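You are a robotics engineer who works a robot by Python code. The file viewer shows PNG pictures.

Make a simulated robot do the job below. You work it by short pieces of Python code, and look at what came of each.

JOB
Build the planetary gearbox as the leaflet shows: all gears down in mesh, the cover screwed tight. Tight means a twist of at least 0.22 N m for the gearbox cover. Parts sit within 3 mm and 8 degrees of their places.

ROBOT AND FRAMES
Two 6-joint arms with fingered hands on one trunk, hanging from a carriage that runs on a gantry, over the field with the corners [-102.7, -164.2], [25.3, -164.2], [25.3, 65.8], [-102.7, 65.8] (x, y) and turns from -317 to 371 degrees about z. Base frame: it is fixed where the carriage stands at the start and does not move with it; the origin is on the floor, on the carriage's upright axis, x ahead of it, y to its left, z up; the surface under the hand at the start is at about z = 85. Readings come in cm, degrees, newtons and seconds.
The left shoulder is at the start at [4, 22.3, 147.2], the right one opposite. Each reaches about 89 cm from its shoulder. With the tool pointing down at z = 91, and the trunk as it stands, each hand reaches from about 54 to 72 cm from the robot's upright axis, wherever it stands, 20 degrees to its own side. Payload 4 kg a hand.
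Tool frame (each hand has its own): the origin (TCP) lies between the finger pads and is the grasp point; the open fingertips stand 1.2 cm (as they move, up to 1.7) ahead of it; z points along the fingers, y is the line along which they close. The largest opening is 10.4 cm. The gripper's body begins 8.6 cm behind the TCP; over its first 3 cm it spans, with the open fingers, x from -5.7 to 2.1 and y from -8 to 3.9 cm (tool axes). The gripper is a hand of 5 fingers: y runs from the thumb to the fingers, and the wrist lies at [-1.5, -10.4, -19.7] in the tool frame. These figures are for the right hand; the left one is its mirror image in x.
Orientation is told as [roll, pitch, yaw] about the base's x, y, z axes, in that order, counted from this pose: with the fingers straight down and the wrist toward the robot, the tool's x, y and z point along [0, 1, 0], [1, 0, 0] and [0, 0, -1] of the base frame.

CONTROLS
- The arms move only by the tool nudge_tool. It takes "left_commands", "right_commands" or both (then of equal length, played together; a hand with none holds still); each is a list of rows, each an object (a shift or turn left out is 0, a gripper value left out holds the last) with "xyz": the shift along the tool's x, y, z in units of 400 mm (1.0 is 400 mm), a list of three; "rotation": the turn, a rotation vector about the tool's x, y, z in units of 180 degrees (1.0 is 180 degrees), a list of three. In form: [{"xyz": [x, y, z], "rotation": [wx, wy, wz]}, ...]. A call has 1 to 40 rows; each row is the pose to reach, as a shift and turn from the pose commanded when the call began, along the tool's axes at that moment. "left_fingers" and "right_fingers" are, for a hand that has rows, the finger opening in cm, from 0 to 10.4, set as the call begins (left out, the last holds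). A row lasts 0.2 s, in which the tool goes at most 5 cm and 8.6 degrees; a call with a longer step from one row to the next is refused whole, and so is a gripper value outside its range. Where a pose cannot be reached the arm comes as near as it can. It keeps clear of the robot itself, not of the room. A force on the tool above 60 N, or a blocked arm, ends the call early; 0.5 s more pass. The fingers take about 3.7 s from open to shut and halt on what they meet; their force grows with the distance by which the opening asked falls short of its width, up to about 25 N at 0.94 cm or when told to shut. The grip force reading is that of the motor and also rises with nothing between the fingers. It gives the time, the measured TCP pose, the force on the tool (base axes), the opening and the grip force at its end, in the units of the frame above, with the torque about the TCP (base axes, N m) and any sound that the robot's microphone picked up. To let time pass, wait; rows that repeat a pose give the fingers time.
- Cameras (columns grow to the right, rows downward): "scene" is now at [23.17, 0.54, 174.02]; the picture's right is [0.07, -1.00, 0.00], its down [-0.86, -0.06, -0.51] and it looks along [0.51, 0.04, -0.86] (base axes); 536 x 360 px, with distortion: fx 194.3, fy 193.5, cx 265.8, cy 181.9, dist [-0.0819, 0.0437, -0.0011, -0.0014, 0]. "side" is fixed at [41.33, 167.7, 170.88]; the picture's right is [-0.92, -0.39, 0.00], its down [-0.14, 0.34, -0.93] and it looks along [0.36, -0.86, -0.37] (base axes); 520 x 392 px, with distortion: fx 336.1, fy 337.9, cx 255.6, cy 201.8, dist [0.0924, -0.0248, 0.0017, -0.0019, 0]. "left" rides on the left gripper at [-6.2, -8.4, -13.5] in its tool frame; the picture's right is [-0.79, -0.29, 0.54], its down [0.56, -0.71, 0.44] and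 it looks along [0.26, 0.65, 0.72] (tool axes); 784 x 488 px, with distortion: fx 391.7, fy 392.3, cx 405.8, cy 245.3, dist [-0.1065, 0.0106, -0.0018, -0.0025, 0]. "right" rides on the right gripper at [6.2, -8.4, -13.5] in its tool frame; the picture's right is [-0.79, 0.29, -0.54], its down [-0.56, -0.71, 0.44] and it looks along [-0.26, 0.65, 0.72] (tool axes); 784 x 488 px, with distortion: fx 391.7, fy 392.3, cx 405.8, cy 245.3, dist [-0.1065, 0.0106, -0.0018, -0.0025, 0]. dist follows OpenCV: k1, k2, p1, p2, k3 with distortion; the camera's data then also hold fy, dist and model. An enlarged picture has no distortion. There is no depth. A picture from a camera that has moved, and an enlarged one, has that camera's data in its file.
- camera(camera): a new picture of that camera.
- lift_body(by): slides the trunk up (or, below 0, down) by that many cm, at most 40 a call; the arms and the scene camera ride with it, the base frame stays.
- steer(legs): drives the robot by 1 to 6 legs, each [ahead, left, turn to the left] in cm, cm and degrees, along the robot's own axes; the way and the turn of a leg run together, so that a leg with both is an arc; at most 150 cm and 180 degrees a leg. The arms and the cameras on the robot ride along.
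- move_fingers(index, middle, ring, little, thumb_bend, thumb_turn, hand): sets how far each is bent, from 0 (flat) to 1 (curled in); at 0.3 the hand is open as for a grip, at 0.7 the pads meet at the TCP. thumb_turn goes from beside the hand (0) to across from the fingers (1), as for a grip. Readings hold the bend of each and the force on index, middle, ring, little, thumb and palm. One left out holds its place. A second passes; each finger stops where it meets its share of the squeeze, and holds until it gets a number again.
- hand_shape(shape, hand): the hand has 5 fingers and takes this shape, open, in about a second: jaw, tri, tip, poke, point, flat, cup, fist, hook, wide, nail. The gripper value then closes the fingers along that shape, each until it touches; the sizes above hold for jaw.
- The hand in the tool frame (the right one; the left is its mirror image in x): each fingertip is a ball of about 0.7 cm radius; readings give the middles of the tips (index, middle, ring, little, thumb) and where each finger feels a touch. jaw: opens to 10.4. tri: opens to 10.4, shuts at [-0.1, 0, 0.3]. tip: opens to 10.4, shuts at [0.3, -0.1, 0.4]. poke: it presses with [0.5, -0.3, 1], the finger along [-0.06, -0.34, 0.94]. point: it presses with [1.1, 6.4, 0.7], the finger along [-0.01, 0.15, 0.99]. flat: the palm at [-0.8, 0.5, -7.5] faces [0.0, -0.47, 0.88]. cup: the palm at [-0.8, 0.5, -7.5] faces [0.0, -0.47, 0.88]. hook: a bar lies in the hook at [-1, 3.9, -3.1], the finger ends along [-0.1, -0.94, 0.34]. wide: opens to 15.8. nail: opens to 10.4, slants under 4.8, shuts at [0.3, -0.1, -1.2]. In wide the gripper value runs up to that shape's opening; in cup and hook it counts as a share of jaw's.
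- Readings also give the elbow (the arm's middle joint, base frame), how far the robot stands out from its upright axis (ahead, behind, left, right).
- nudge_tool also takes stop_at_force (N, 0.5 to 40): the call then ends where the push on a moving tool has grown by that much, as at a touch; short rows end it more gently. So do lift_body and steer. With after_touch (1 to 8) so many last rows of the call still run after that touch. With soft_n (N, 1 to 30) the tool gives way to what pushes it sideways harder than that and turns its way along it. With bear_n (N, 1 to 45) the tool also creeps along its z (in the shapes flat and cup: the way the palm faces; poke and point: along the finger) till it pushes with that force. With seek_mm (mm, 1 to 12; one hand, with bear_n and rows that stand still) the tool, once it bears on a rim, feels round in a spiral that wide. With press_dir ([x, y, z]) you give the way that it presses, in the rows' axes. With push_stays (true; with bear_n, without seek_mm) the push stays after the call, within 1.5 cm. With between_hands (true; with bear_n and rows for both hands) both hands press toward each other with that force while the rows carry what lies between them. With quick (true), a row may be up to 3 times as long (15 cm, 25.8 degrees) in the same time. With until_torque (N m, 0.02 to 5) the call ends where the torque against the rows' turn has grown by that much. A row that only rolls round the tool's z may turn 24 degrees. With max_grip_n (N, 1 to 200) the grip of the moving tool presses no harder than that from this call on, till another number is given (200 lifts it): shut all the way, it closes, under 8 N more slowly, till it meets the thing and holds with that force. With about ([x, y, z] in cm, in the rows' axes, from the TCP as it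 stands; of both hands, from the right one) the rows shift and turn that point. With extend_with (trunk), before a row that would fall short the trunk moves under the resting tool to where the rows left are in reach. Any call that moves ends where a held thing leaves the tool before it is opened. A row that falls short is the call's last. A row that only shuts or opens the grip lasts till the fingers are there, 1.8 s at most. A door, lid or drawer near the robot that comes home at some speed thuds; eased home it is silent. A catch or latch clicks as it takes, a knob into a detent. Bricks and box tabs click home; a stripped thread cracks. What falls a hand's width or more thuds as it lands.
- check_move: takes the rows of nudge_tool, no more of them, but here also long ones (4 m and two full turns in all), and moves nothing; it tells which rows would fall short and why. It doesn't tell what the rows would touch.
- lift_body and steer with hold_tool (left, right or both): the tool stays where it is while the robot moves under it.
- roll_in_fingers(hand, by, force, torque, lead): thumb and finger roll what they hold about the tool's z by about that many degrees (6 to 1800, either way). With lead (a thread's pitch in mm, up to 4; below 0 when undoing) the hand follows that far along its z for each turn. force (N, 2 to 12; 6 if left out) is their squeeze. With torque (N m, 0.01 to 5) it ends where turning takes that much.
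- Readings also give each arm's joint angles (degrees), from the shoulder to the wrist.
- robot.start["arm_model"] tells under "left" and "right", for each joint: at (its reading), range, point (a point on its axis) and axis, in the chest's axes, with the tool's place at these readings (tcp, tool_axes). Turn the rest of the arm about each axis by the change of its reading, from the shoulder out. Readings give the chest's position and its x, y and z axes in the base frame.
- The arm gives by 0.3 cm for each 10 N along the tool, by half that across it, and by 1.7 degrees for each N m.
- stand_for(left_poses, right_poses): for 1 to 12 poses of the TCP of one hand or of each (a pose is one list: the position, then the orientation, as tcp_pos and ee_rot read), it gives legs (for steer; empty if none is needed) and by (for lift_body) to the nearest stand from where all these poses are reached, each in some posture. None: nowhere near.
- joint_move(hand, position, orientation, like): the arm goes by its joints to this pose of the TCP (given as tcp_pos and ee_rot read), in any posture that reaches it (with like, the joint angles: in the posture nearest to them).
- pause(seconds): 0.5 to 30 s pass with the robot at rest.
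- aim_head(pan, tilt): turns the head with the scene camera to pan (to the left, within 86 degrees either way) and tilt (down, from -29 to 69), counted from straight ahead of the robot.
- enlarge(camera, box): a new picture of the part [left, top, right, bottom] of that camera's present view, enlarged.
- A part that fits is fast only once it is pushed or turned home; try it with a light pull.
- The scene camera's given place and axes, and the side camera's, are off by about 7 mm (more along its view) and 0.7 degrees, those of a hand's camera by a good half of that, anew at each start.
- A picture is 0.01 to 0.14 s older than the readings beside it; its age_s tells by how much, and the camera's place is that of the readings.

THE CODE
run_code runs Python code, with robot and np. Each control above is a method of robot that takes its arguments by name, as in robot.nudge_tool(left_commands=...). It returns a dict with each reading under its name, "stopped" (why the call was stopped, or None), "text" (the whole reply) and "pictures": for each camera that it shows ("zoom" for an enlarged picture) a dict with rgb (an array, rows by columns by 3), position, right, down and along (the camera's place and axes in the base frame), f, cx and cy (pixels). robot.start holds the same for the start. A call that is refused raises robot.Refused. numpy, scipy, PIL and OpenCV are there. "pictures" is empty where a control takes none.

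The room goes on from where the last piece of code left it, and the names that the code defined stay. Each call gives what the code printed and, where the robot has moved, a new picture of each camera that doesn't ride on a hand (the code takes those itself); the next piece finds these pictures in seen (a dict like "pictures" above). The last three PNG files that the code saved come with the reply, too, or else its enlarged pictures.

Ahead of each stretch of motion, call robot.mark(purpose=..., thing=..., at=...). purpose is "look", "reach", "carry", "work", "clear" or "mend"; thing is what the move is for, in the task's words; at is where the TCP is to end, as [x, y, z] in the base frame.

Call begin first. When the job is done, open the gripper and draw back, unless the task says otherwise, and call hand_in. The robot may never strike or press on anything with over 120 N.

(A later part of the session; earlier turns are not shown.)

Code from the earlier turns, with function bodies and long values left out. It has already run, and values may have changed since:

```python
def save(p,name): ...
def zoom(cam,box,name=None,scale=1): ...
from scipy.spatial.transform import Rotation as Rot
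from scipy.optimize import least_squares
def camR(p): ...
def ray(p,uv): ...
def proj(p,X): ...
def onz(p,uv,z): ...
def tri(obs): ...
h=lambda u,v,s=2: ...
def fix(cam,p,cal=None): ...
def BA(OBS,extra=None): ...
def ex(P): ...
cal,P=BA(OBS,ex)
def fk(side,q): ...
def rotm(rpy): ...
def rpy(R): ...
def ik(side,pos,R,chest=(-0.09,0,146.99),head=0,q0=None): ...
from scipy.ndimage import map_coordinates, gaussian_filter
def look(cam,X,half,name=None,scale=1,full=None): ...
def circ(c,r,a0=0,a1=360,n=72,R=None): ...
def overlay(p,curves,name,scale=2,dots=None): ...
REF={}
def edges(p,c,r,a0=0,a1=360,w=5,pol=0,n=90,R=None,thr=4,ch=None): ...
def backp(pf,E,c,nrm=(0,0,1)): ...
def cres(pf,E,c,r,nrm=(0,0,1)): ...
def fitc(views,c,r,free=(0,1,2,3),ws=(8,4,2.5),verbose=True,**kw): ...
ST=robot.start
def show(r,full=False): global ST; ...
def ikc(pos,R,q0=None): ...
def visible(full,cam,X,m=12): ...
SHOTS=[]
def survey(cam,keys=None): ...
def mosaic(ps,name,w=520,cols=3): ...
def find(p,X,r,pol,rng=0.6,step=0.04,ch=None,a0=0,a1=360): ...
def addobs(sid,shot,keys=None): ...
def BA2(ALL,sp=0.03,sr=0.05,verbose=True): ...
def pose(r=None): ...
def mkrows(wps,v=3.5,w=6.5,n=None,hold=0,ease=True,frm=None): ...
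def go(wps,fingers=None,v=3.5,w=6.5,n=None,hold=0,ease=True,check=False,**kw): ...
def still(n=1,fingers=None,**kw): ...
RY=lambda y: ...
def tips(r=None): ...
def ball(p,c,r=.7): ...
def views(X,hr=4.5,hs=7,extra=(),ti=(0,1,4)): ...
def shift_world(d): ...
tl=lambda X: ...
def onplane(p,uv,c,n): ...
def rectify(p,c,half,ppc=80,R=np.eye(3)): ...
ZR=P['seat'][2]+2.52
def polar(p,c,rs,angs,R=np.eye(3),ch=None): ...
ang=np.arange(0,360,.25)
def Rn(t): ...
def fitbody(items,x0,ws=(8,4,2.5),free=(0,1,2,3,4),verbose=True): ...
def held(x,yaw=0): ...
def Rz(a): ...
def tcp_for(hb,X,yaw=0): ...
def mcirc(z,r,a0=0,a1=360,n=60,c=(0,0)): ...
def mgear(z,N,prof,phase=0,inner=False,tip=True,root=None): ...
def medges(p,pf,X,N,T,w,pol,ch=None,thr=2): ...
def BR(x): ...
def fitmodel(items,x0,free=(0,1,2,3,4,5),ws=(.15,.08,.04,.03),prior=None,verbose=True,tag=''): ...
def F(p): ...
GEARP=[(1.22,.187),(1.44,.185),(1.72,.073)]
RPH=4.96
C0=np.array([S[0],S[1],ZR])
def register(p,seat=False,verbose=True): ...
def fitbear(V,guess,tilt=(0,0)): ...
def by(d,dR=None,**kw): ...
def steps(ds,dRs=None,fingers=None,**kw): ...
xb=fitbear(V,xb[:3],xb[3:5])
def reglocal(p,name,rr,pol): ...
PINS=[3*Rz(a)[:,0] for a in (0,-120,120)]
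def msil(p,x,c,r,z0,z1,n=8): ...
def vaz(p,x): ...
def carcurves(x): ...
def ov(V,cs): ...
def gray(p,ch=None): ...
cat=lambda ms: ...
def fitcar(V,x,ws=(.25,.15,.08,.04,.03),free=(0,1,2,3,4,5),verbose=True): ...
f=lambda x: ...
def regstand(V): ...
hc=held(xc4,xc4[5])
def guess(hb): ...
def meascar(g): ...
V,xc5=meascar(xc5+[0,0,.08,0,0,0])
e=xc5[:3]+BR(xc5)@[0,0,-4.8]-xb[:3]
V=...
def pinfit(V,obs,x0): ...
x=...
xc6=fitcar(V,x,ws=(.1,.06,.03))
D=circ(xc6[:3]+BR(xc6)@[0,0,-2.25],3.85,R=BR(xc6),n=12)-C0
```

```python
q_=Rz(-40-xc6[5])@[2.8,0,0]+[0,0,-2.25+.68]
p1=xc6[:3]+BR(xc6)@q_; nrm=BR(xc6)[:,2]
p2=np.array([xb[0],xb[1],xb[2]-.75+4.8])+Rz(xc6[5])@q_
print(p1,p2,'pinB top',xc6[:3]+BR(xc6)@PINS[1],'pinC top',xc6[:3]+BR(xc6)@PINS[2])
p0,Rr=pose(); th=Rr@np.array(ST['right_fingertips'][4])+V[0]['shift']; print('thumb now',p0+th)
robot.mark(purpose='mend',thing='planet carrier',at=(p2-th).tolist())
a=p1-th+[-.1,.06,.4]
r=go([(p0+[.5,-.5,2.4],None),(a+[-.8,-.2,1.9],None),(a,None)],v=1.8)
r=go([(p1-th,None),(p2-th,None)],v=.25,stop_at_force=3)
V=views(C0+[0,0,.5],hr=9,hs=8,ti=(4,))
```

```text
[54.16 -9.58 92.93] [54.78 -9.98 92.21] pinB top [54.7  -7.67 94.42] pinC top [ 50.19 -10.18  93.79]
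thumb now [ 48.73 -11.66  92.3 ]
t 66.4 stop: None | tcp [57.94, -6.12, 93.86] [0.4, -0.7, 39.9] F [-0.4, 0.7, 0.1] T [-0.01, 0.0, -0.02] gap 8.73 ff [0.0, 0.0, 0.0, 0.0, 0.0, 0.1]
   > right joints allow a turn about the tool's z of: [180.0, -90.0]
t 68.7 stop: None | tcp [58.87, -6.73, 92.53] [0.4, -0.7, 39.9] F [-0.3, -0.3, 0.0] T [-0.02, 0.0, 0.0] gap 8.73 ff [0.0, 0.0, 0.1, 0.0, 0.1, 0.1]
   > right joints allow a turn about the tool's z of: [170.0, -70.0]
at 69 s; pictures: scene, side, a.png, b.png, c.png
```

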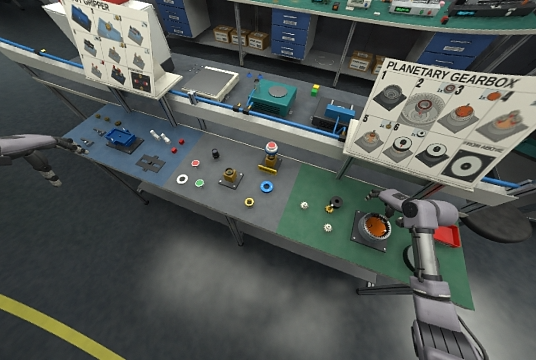

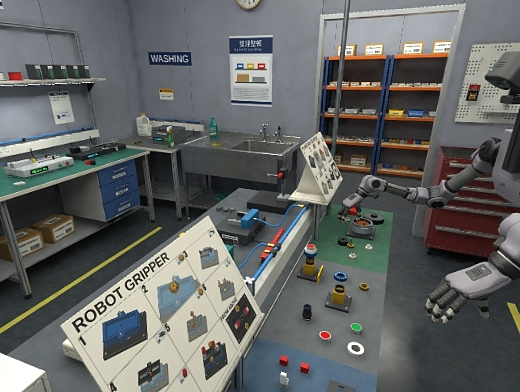

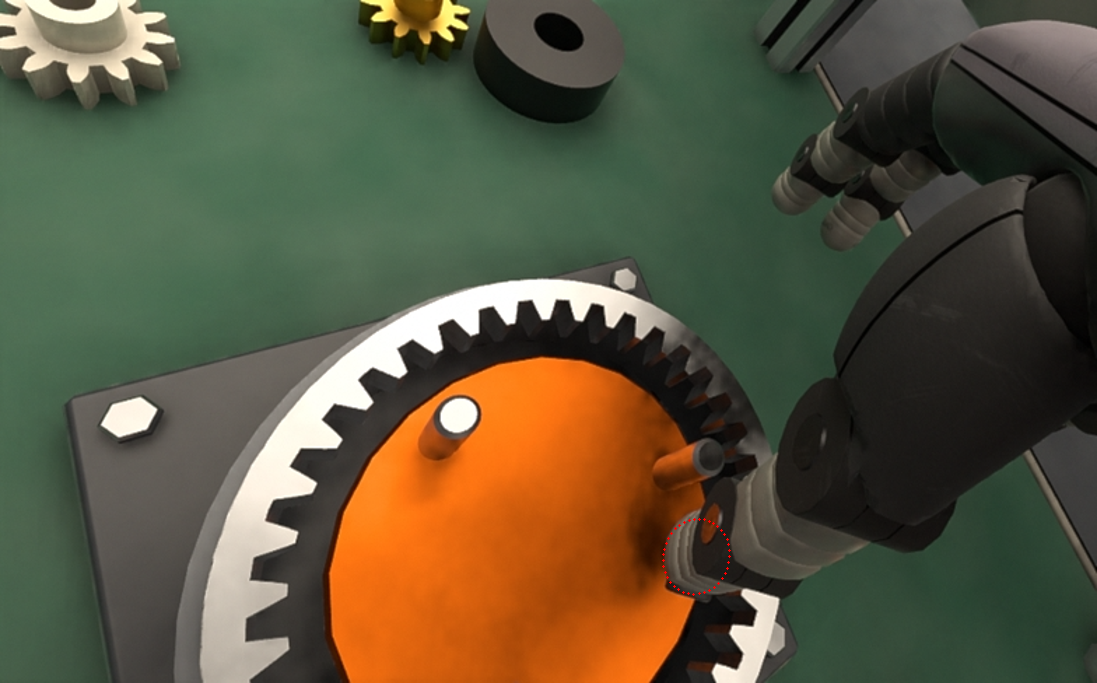

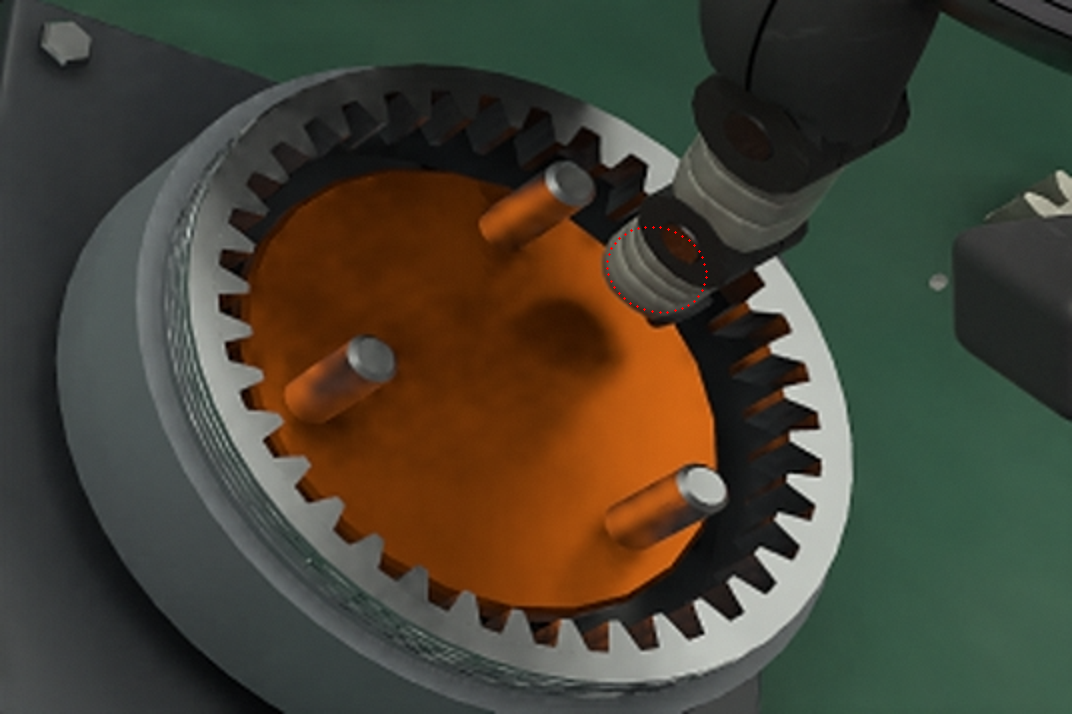

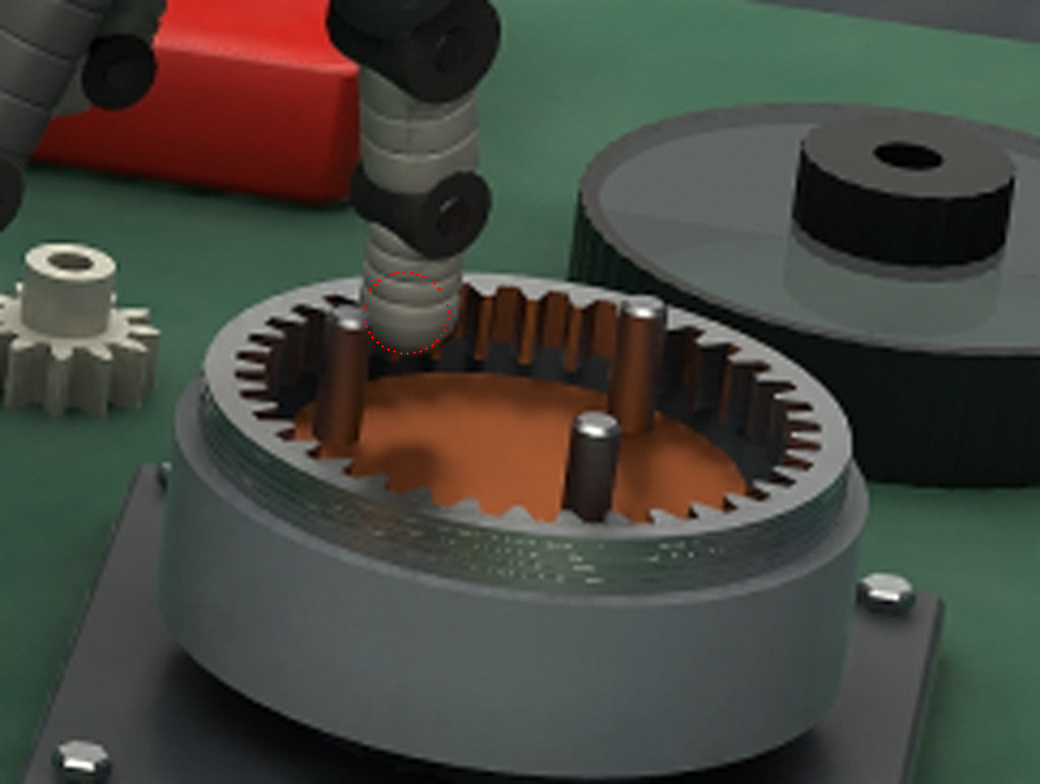

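```python
for p in V: register(p)
x=pinfit(V,[(0,0,(458,413)),(0,1,(708,457)),(1,0,(373,358)),(1,1,(572,183)),(1,2,(704,487)),(2,0,(597,421)),(2,1,(349,316)),(2,2,(644,304))],np.r_[xb[:2],92.6,0,0,118])
xcar=fitcar(V,x,ws=(.08,.05,.03)); print('shaft end',xcar[:3]+BR(xcar)@[0,0,-4.8]-xb[:3],'disc top below ring top',ZR-(xcar[2]-2.25))
def gphase(p,c,R=np.eye(3),ch=None):
    G=polar(p,c,np.array([1.55,1.6,1.65]),ang,R=R,ch=ch); A=(G*np.exp(1j*np.radians(ang)*12)).mean(); return np.degrees(np.angle(A))/12
def gearitems(p,x,ztop,zbot,ch=None):
    az=vaz(p,x); d=Rz(az)[:,0]; X,N=mgear(ztop,12,GEARP,0,tip=False); X2,N2=mgear(ztop,12,[(1.2,.1),(1.72,.1)],0,tip=True); k=np.abs(np.linalg.norm(X2[:,:2],axis=1)-1.72)<1e-6
    X=np.r_[X,X2[k]*[1.725/1.72,1.725/1.72,1]]; N=np.r_[N,N2[k]]
    return [(p,(X,N),-1,ch)]
def fitpl(V,x,ws=(.15,.08,.04,.03),free=(0,1,2,3,4,5),verbose=True,prior=None):
    """planet, origin at the hub's top"""
    x=np.array(x,float); it=[]
    for p in V:
        az=vaz(p,x); it+=gearitems(p,x,-1.2,-2.4)+[(p,mcirc(0,.413,n=30),1,None),(p,mcirc(0,.8,n=40),-1,None)]
    return fitmodel(it,x,free=free,ws=ws,tag='planet',verbose=verbose,prior=prior)
def plcurves(x):
    R=BR(x); return [mgear(-1.2,12,GEARP)[0]@R.T+x[:3],circ(x[:3],.413,R=R,n=20),circ(x[:3],.8,R=R,n=30)]
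XP={}
for k in ('P1','P2','P3'):
    vs=[SHOTS[i][k] for i in (0,2,3,6) if k in SHOTS[i] and not (k=='P3' and i in (2,3))]+[REF[k][0],REF[k][1]]
    for p in vs: p['shift']=np.zeros(3); p['shift']=P[k]-find(p,P[k],.413,1)[0][:3]
    ph=gphase(vs[0],P[k]-[0,0,1.2]); XP[k]=fitpl(vs,[*P[k],0,0,ph],free=(0,1,5))
    overlay(vs[0],plcurves(XP[k]),'a.png' if k=='P1' else 'b.png',1)
```

```text
reg right [-0.094, 0.052, -0.072]
  reg scene [-0.047, 0.096, 0.013]
  reg side [-0.008, 0.06, -0.103]
[ 52.68  -8.21  92.54   0.03   0.42 117.42] 1.1863495809308233
   carrier [52.672, -8.207, 92.557, -0.661, -0.174, 117.503] ['6/80:0.95', '4/36:0.76', '31/48:0.18', '31/80:0.30', '21/36:0.49', '45/48:0.22', '27/80:0.29', '19/36:0.36', '34/48:0.26']
shaft end [ 0.05 -0.08 -1.98] disc top below ring top 1.2749181557351221
   planet [53.188, 20.264, 87.454, 0.0, 0.0, -0.127] ['148/156:0.13', '30/30:0.05', '35/40:0.29', '117/156:0.27', '30/30:0.12', '40/40:0.08', '126/156:0.13', '30/30:0.08', '40/40:0.28', '151/156:0.09', '30/30:0.17', '34/40:0.12', '155/156:0.13', '30/30:0.13', '35/40:0.18', '128/156:0.11', '30/30:0.28', '40/40:0.15']
   planet [47.15, 8.533, 87.455, 0.0, 0.0, -10.961] ['156/156:0.14', '30/30:0.07', '38/40:0.18', '146/156:0.22', '30/30:0.11', '39/40:0.11', '129/156:0.17', '30/30:0.06', '38/40:0.31', '151/156:0.12', '30/30:0.11', '38/40:0.11', '156/156:0.13', '30/30:0.09', '35/40:0.09', '130/156:0.12', '30/30:0.23', '40/40:0.14']
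   planet [61.726, -20.632, 87.454, 0.0, 0.0, 6.951] ['130/156:0.13', '30/30:0.06', '37/40:0.23', '129/156:0.11', '30/30:0.12', '39/40:0.10', '153/156:0.14', '30/30:0.11', '36/40:0.20', '127/156:0.14', '30/30:0.21', '40/40:0.17']
at 69 s; pictures: a.png, b.png
```

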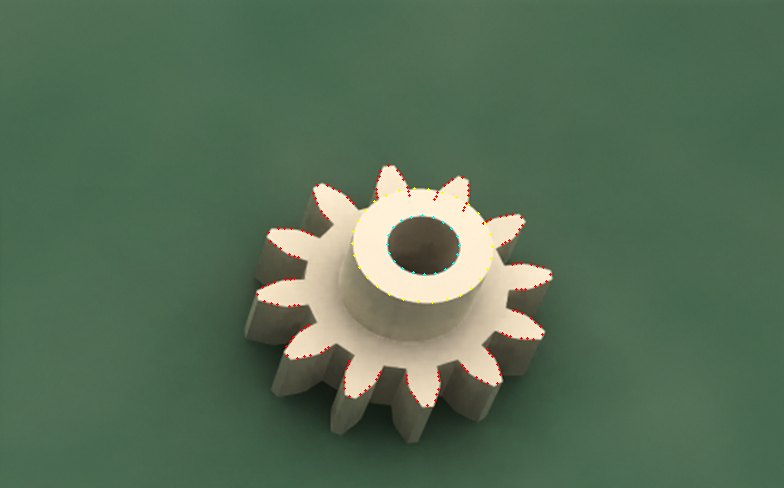

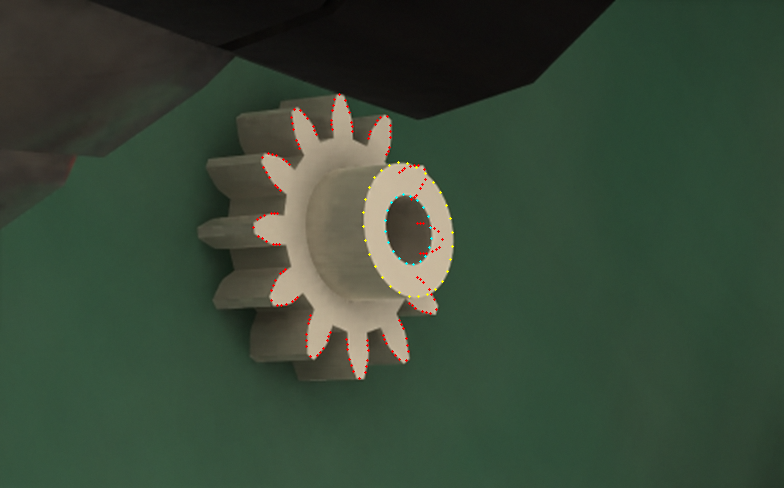

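```python
def pick_planet(k,yaw,via,n=None):
    R=RY(yaw); tgt=P[k]+[0,0,-.04]-R@[-.12,-.03,0]+[.03,-.08,0]
    wps=via+[(tgt+[0,0,2.2],R)]
    c=robot.check_move(right_commands=mkrows(wps+[(tgt,R)])); print(c['text'].split('\n')[0]); assert 'every row' in c['text']
    robot.mark(purpose='reach',thing='planet gear',at=tgt.tolist())
    go(wps,fingers=3.0,n=n)
    p=look('right',P[k],5); x=find(p,P[k],.413,1)[0]; sh=P[k]-x[:3]; print('hand offset',sh)
    if np.linalg.norm(sh)>.4: sh=np.zeros(3)
    tgt=P[k]+[0,0,-.04]-R@[-.12,-.03,0]-sh
    r=go([(tgt,R)],v=.8,stop_at_force=3)
    return r
p0,Rr=pose()
r=pick_planet('P3',38,[(p0+[.2,-.3,2.2],None),([61,-16,94],RY(38))],n=12)
V=views(P['P3']-[0,0,.7],hr=5,hs=7)
```

```text
every row is in reach
t 71.5 stop: None | tcp [61.81, -20.63, 89.65] [0.0, -0.1, 38.3] F [0.1, -0.4, 0.1] T [0.01, -0.02, 0.03] gap 3.07 ff [0.1, 0.0, 0.0, 0.0, 0.0, 0.0]
   > right joints allow a turn about the tool's z of: [140.0, -20.0]
hand offset [-0.01  0.15  0.  ]
t 72.9 stop: None | tcp [61.79, -20.69, 87.54] [0.1, -0.1, 37.8] F [0.7, 0.4, 0.3] T [0.0, 0.0, -0.01] gap 3.07 ff [0.0, 0.1, 0.1, 0.0, 0.0, 0.0]
   > right joints allow a turn about the tool's z of: [140.0, -20.0]
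at 73 s; pictures: scene, side, a.png, b.png, c.png
```

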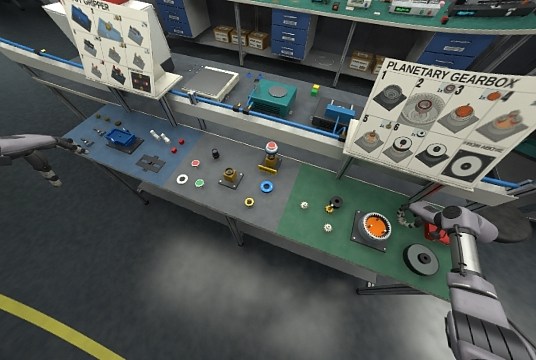

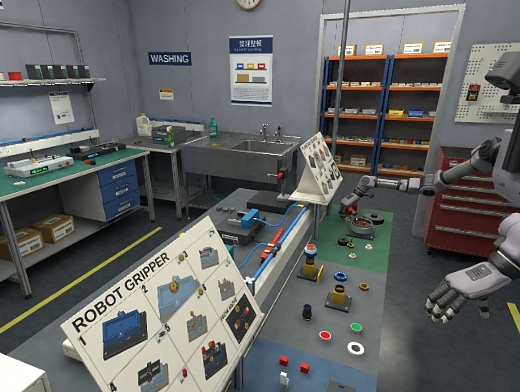

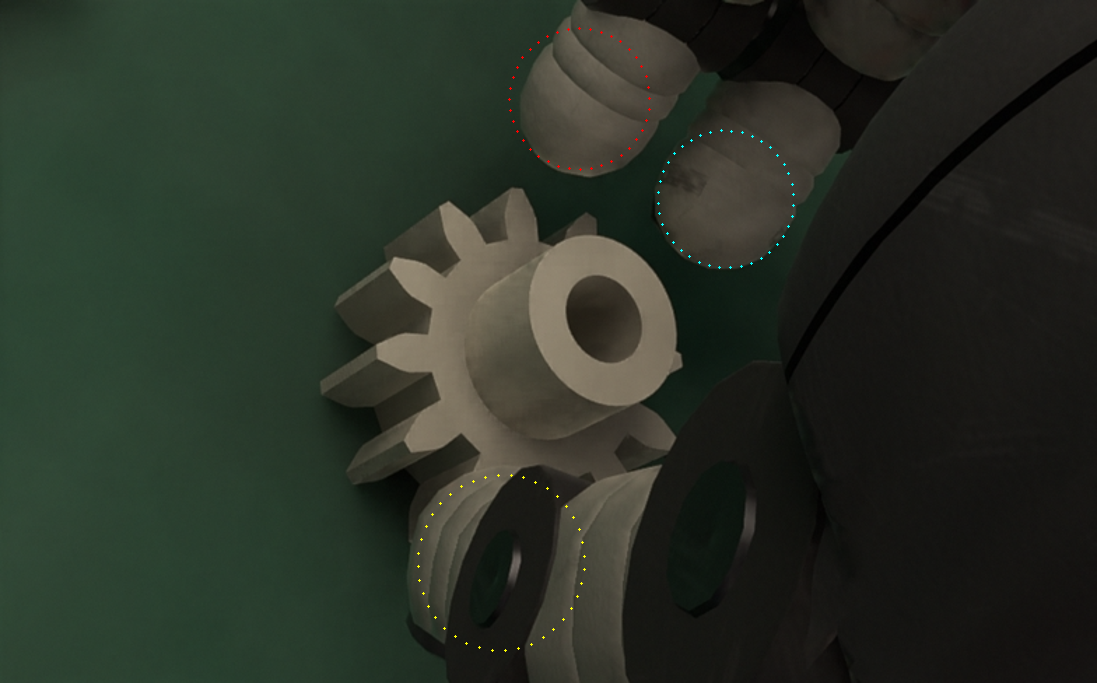

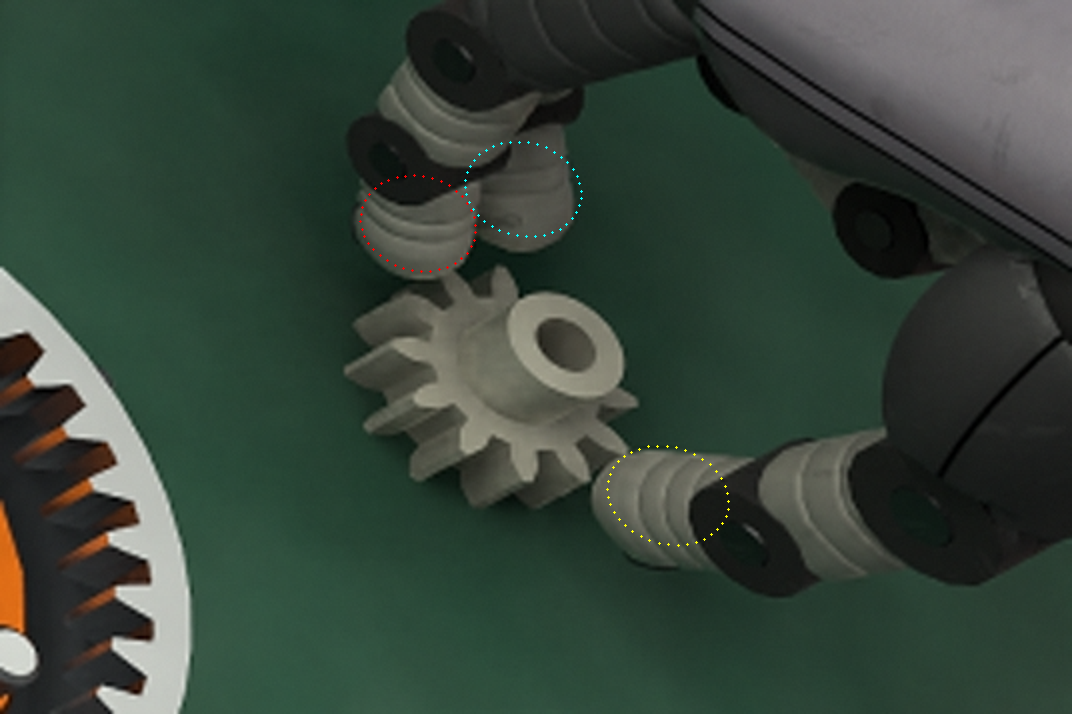

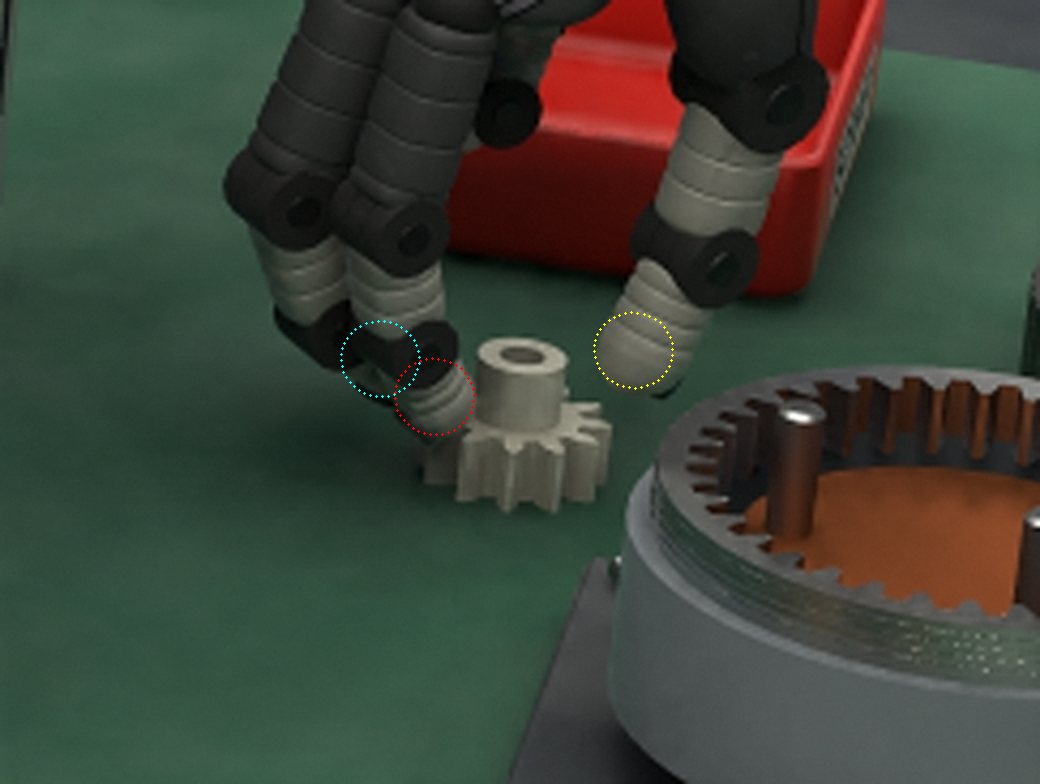

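```python
def grip_planet(k):
    global V
    V=views(P[k]-[0,0,.7],hr=5,hs=7,ti=()); shs=[]
    for p in V:
        x=fitpl([p],XP[k],ws=(.3,.2,.1,.05,.03),free=(0,1,2),prior=[.05]*6,verbose=False); shs.append(XP[k][:3]-x[:3])
    print('shifts',shs)
    r=still(1,fingers=0,max_grip_n=7); print(r['right_fingertips'])
    V=views(P[k]-[0,0,.7],hr=5,hs=7,ti=())
    for p,s in zip(V,shs): p['shift']=s
    x=searchfit(lambda g:fitpl(V,g,verbose=False,ws=(.12,.06,.03)),lambda x:score(V,x),XP[k]); x=fitpl(V,x,ws=(.05,.03)); ov(V,plcurves(x)); return x
def score(V,x,z=-1.2,ch=None):
    s=0; R=BR(x); X,N=mgear(z,12,GEARP)
    for p in V:
        pf=F(p); g=gray(p,ch); a=proj(pf,(X-N*.045)@R.T+x[:3]); b=proj(pf,(X+N*.045)@R.T+x[:3])
        d=map_coordinates(g,a.T[::-1],order=1)-map_coordinates(g,b.T[::-1],order=1); s+=np.mean(np.sign(d)*np.sqrt(np.abs(d)))
    return s
def searchfit(fit,sc,x0,rng=(.2,.2,.15,2.5,2.5,7),n=1500,top=4):
    rs=np.random.RandomState(0); C=[np.array(x0,float)]+[x0+np.array(rng)*rs.uniform(-1,1,6) for _ in range(n)]
    s=np.array([sc(c) for c in C]); L=[fit(C[i]) for i in np.argsort(-s)[:top]]; s2=[sc(x) for x in L]; print('   scores',np.round(s2,2)); return L[int(np.argmax(s2))]
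xp=grip_planet('P3'); hp=held(xp,xp[5])
def meshphase(pinxy,near):
    th=np.degrees(np.arctan2(pinxy[1]-C0[1],pinxy[0]-C0[0])); ph=3*(RPH-5)-2*th; return near+(ph-near+15)%30-15
def carry_planet(j,xp,via,near=None):
    pin=xcar[:3]+BR(xcar)@PINS[j]; ph=meshphase(pin,xp[5] if near is None else near)
    tp_,R=tcp_for(hp,pin+[0,0,3.05],ph); print(pin,ph,tp_,rpy(R)); p0,Rr=pose()
    robot.mark(purpose='carry',thing='planet gear',at=tp_.tolist())
    return go([(p0+[0,0,2],None)]+via(p0,tp_,R)+[(tp_,R)],v=2.8)
if min(np.array(ST['right_finger forces'])[[0,1,4]])>1.5 and np.hypot(*xp[3:5])<5:
    r=carry_planet(1,xp,lambda p0,t,R:[(np.r_[(p0*.6+t*.4)[:2],95.3],R),(t+(p0-t)*[.15,.15,0]+[0,0,.8],R)])
    V=views(pose()[0]-[0,0,2.2],hr=7,hs=8,ti=())
```

```text
shifts [array([-0.04,  0.13, -0.1 ]), array([0.06, 0.02, 0.03]), array([ 0.,  0., -0.])]
t 74.6 stop: None | tcp [61.81, -20.68, 87.58] [0.0, -0.1, 37.8] F [-0.4, 0.5, 0.2] T [0.01, 0.01, 0.03] gap 0.86 ff [3.4, 3.2, 0.1, 0.1, 6.3, 0.0]
   > right_mean force: [0.12, 0.01, 0.25]
   > right_touch: [[0.24, 0.86, 0.34], [-0.6, 0.62, 0.27], -, -, [0.0, -0.5, 0.31]]
   > right joints allow a turn about the tool's z of: [140.0, -20.0]
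[[0.72, 1.35, 0.47], [-1.05, 1.0, 0.24], [-2.64, -0.69, -6.0], [-4.14, -1.07, -6.49], [0.01, -1.11, 0.33]]
   scores [6.23 6.33 6.32 6.22]
   planet [61.861, -20.511, 87.525, -2.536, 1.02, 7.116] ['54/156:0.19', '23/30:0.13', '16/40:0.20', '61/156:0.21', '30/30:0.11', '24/40:0.17', '57/156:0.24', '18/30:0.31', '15/40:0.23']
[55.67 -8.34 92.57] 5.131527214319224 [55.61 -8.51 95.66] [ 1.38 -2.46 35.78]
t 77.1 stop: None | tcp [55.46, -8.57, 95.46] [1.1, -2.1, 36.0] F [0.3, -0.1, 0.3] T [0.01, 0.0, 0.0] gap 0.92 ff [3.9, 3.0, 0.1, 0.0, 6.5, 0.0]
   > right_touch: [[0.35, 0.79, 0.37], [-0.61, 0.75, 0.3], -, -, [-0.14, -0.61, 0.25]]
   > right joints allow a turn about the tool's z of: [130.0, -80.0]
at 77 s; pictures: scene, side, a.png, b.png, c.png
```

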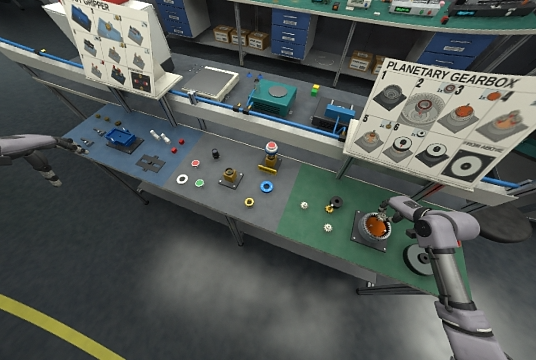

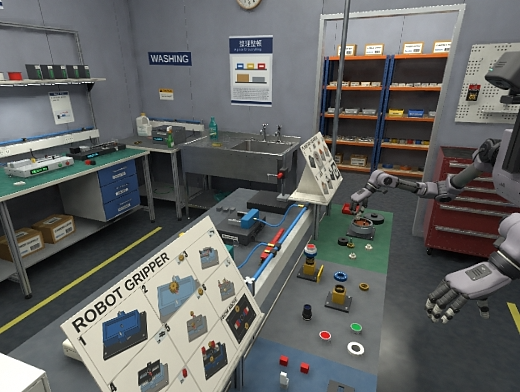

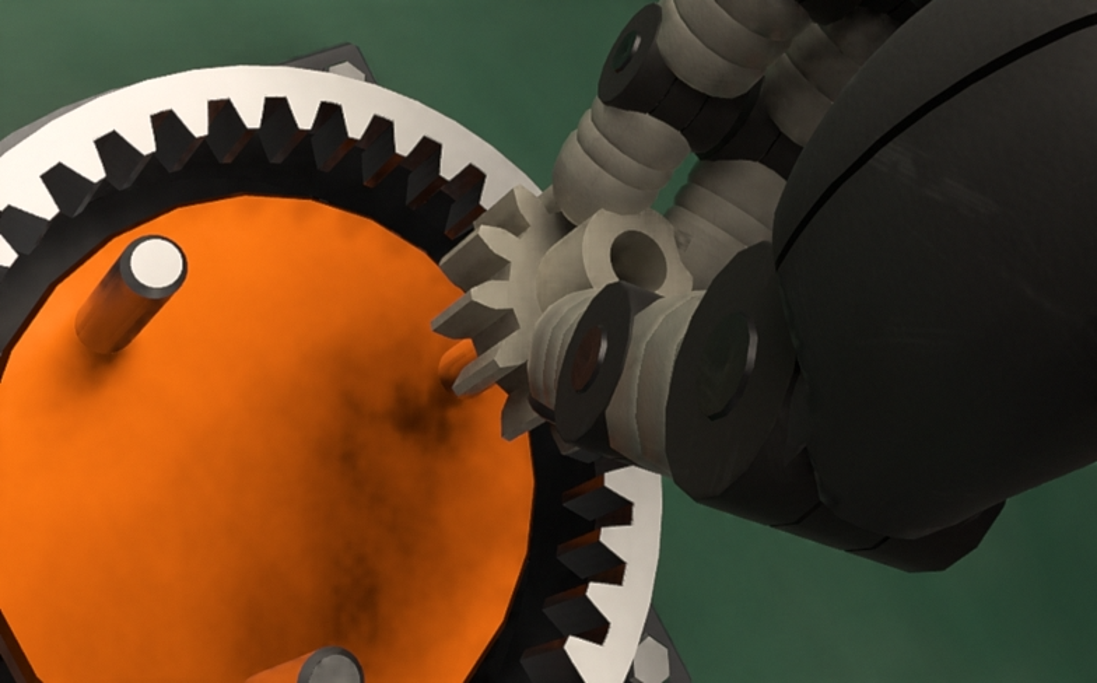

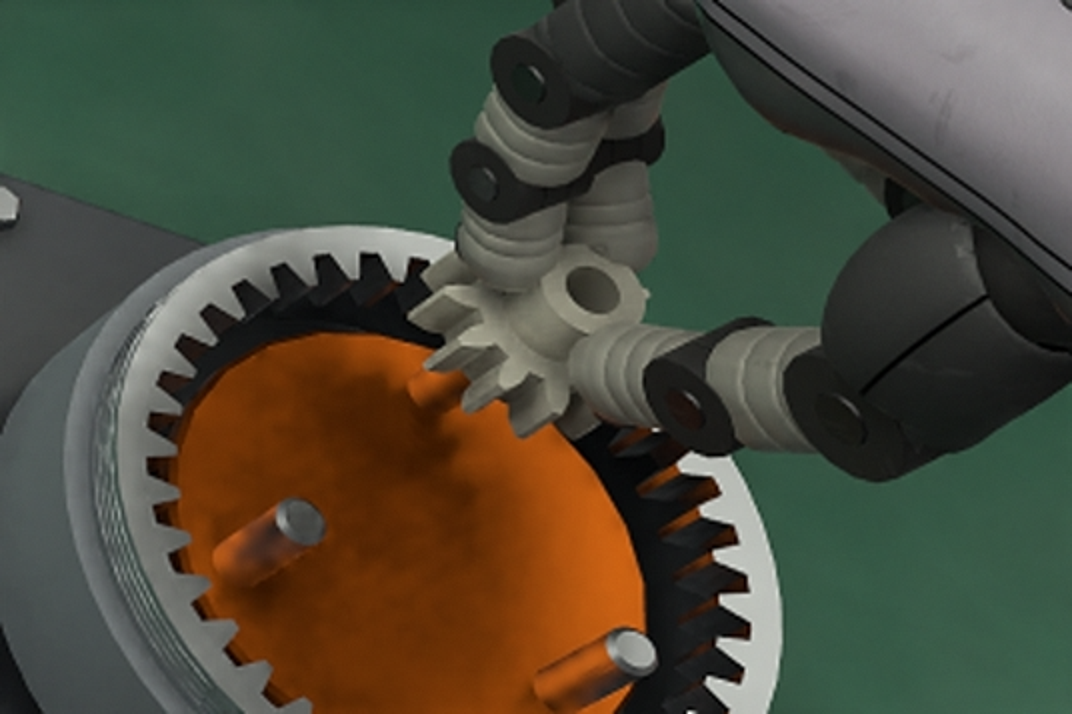

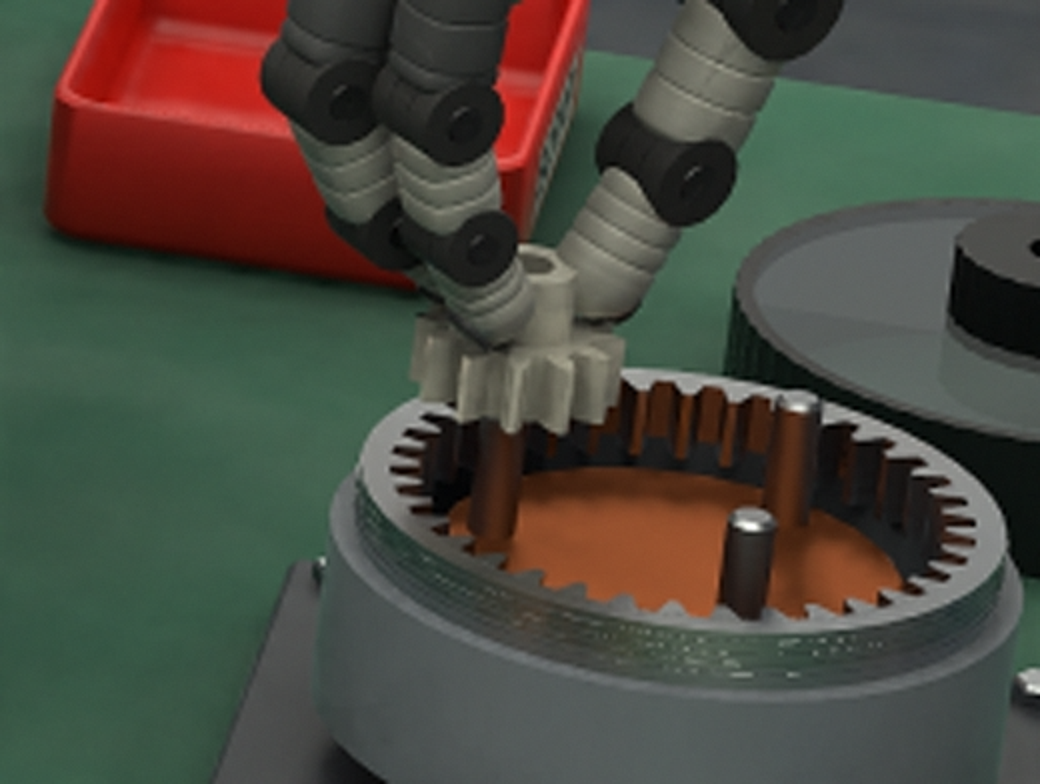

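```python
def gearitems(p,x,ztop,zbot,ch=None):
    az=vaz(p,x); d=Rz(az)[:,0]; X,N=mgear(ztop,12,GEARP,0,tip=True)
    Xb=X+[0,0,zbot-ztop]; k=(N@d<-.15)&(X@d<-.3)
    return [(p,(X,N),-1,ch),(p,(Xb[k],N[k]),0,ch)]
def meas_planet(j,g=None,search=True):
    global V,xp,xcar,hp
    g=guess(hp) if g is None else g
    V=views((g[:3]+C0)/2+[0,0,-.5],hr=7.5,hs=8,ti=())
    for p in V: register(p,verbose=False)
    xcar=fitcar(V,np.r_[xcar[:3],0,0,xcar[5]],ws=(.1,.05,.03),free=(0,1,5),verbose=False); print('  carrier',xcar)
    x=searchfit(lambda g:fitpl(V,g,verbose=False,ws=(.12,.06,.03)),lambda x:score(V,x),g) if search else g
    xp=fitpl(V,x,ws=(.08,.05,.03)); ov(V,plcurves(xp)+[carcurves(xcar)[1]]); hp=held(xp,xp[5])
    pin=xcar[:3]+BR(xcar)@PINS[j]; bot=xp[:3]+BR(xp)@[0,0,-2.4]
    print('  bottom - pin top',bot-pin,'tilt',xp[3:5],'phase err',xp[5]-meshphase(pin,xp[5]),'gear top - ring top',xp[2]-1.2-ZR); return pin,bot
pin,bot=meas_planet(1)
```

```text
carrier [ 52.68  -8.22  92.56   0.     0.   117.67]
   scores [6.14 5.91 5.97 5.92]
   planet [55.61, -8.378, 95.336, -0.457, -0.706, 7.142] ['48/156:0.38', '23/35:0.21', '18/30:0.61', '17/40:0.38', '58/156:0.27', '28/45:0.34', '21/30:0.50', '17/40:0.31', '52/156:0.26', '32/39:0.34', '18/30:0.31', '16/40:0.51']
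  bottom - pin top [-0.04 -0.05  0.38] tilt [-0.46 -0.71] phase err 1.7389022941170138 gear top - ring top 2.554508567411773
at 77 s; pictures: a.png, b.png, c.png
```

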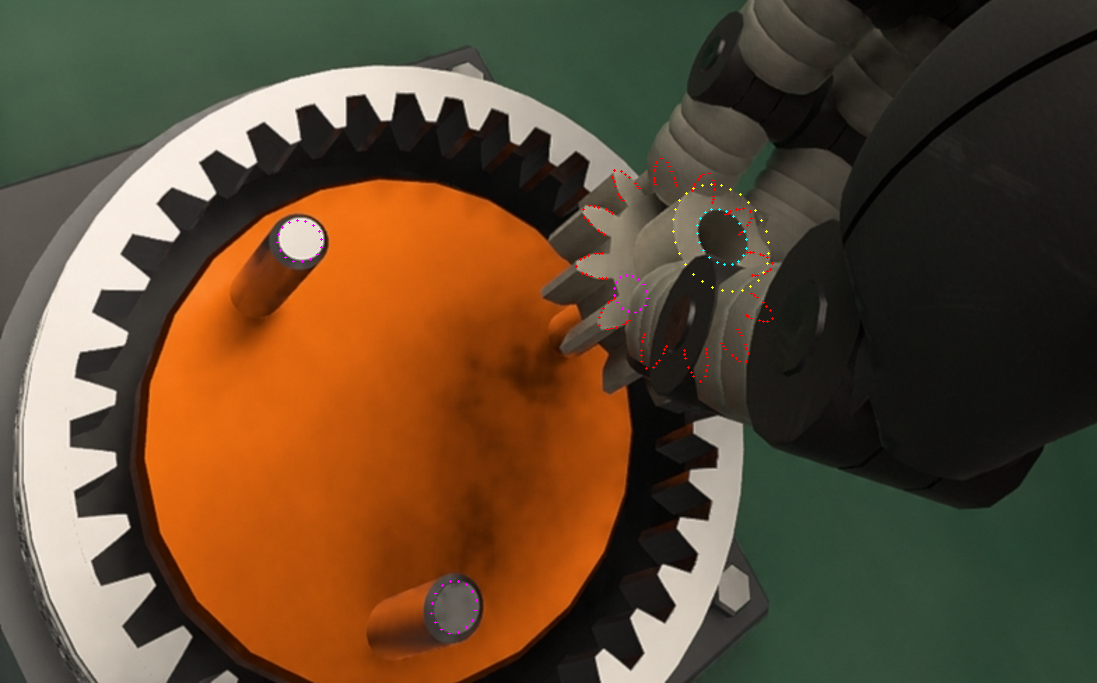

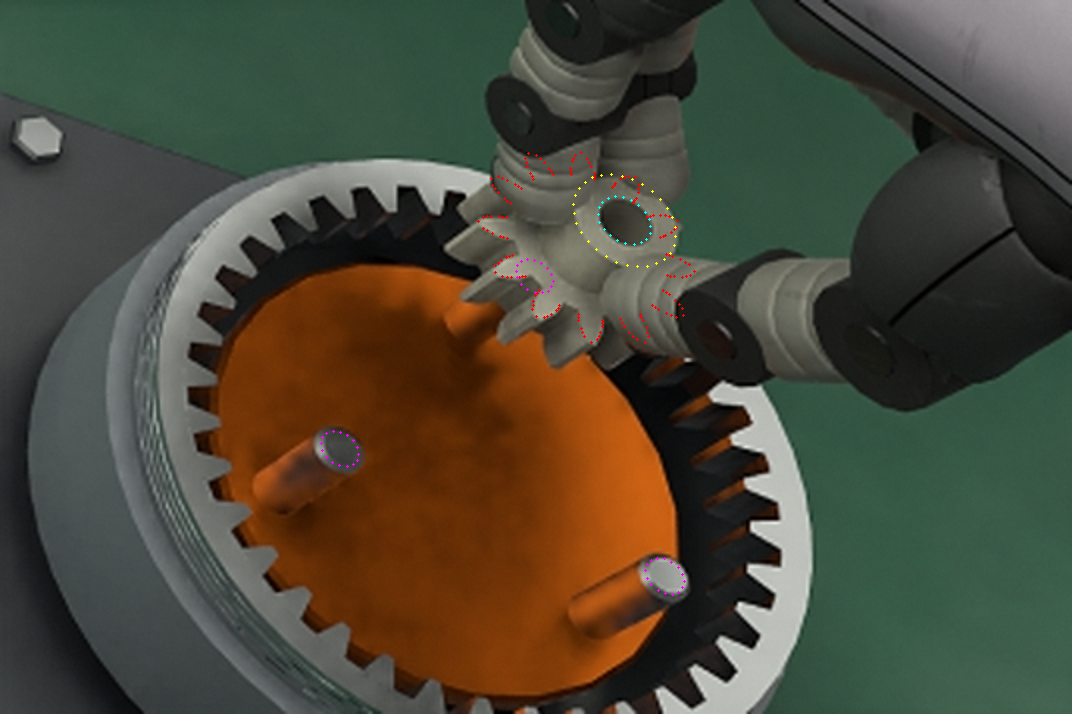

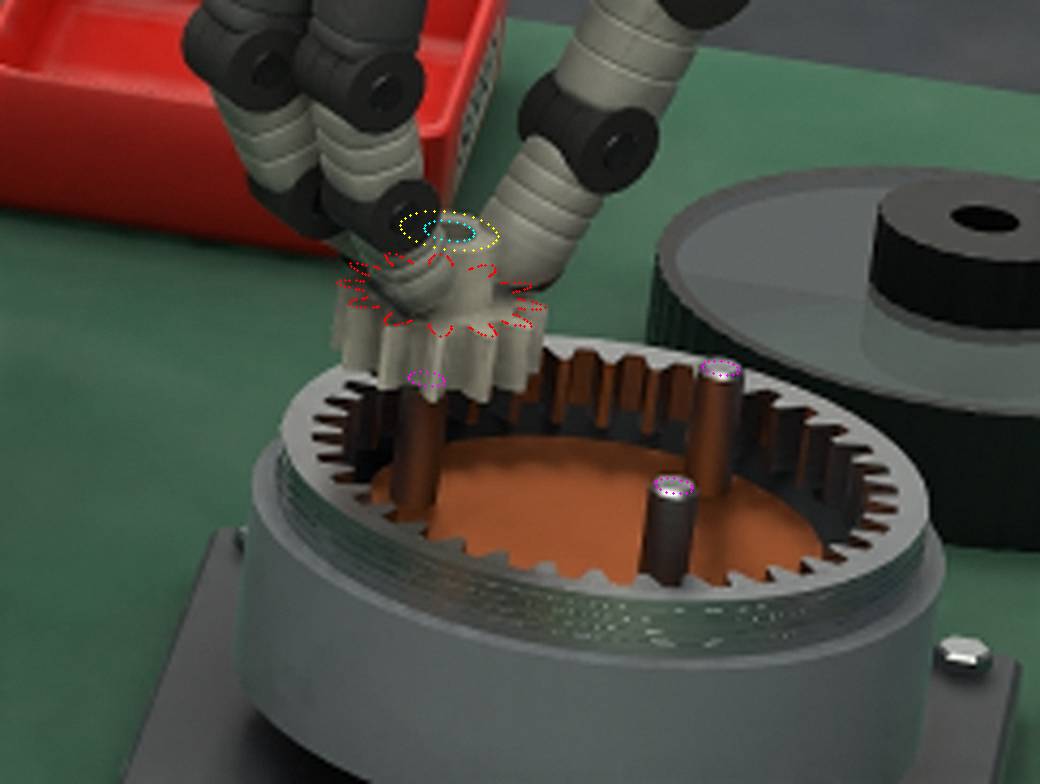

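```python
def insert_planet(pin,bot,zend=0.0,F_=3):
    p0,Rr=pose(); w=np.array([-xp[3],-xp[4],meshphase(pin,xp[5])-xp[5]]); dR=Rot.from_rotvec(np.radians(w)).as_matrix()
    d=(pin-(p0+dR@(bot-p0)))*[1,1,0]; dz=xp[2]-1.2-ZR-zend; gap=bot[2]-pin[2]
    zs=np.r_[max(0,gap-.25),np.linspace(max(gap,.15),dz,max(2,int(np.ceil((dz-max(gap,.15))/.25))+1))]
    robot.mark(purpose='carry',thing='planet gear',at=(p0+d-[0,0,dz]).tolist())
    return steps([d-[0,0,z] for z in zs],[w]*len(zs),stop_at_force=F_)
r=insert_planet(pin,bot)
pin,bot=meas_planet(1)
```

```text
t 79.6 stop: None | tcp [55.57, -8.43, 93.04] [2.1, -1.9, 33.8] F [-0.4, 0.1, -0.6] T [-0.03, -0.03, -0.03] gap 0.7 ff [3.7, 3.0, 0.0, 0.0, 6.1, 0.0]
   > right_touch: [[0.3, 0.81, 0.37], [-0.58, 0.69, 0.39], -, -, [-0.12, -0.59, 0.31]]
   > right joints allow a turn about the tool's z of: [140.0, -90.0]
  carrier [ 52.7   -8.21  92.56   0.     0.   118.45]
   scores [7.03 7.04 7.03 7.02]
   planet [55.716, -8.312, 92.871, 1.474, -0.107, 4.62] ['54/156:0.18', '17/35:0.34', '21/30:0.33', '13/40:0.28', '71/156:0.24', '32/42:0.16', '30/30:0.12', '21/40:0.20', '53/156:0.23', '17/35:0.15', '17/30:0.17', '10/40:0.17']
  bottom - pin top [ 0.02  0.04 -2.08] tilt [ 1.47 -0.11] phase err 1.3037133700315993 gear top - ring top 0.08953076054785924
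at 80 s; pictures: scene, side, a.png, b.png, c.png
```

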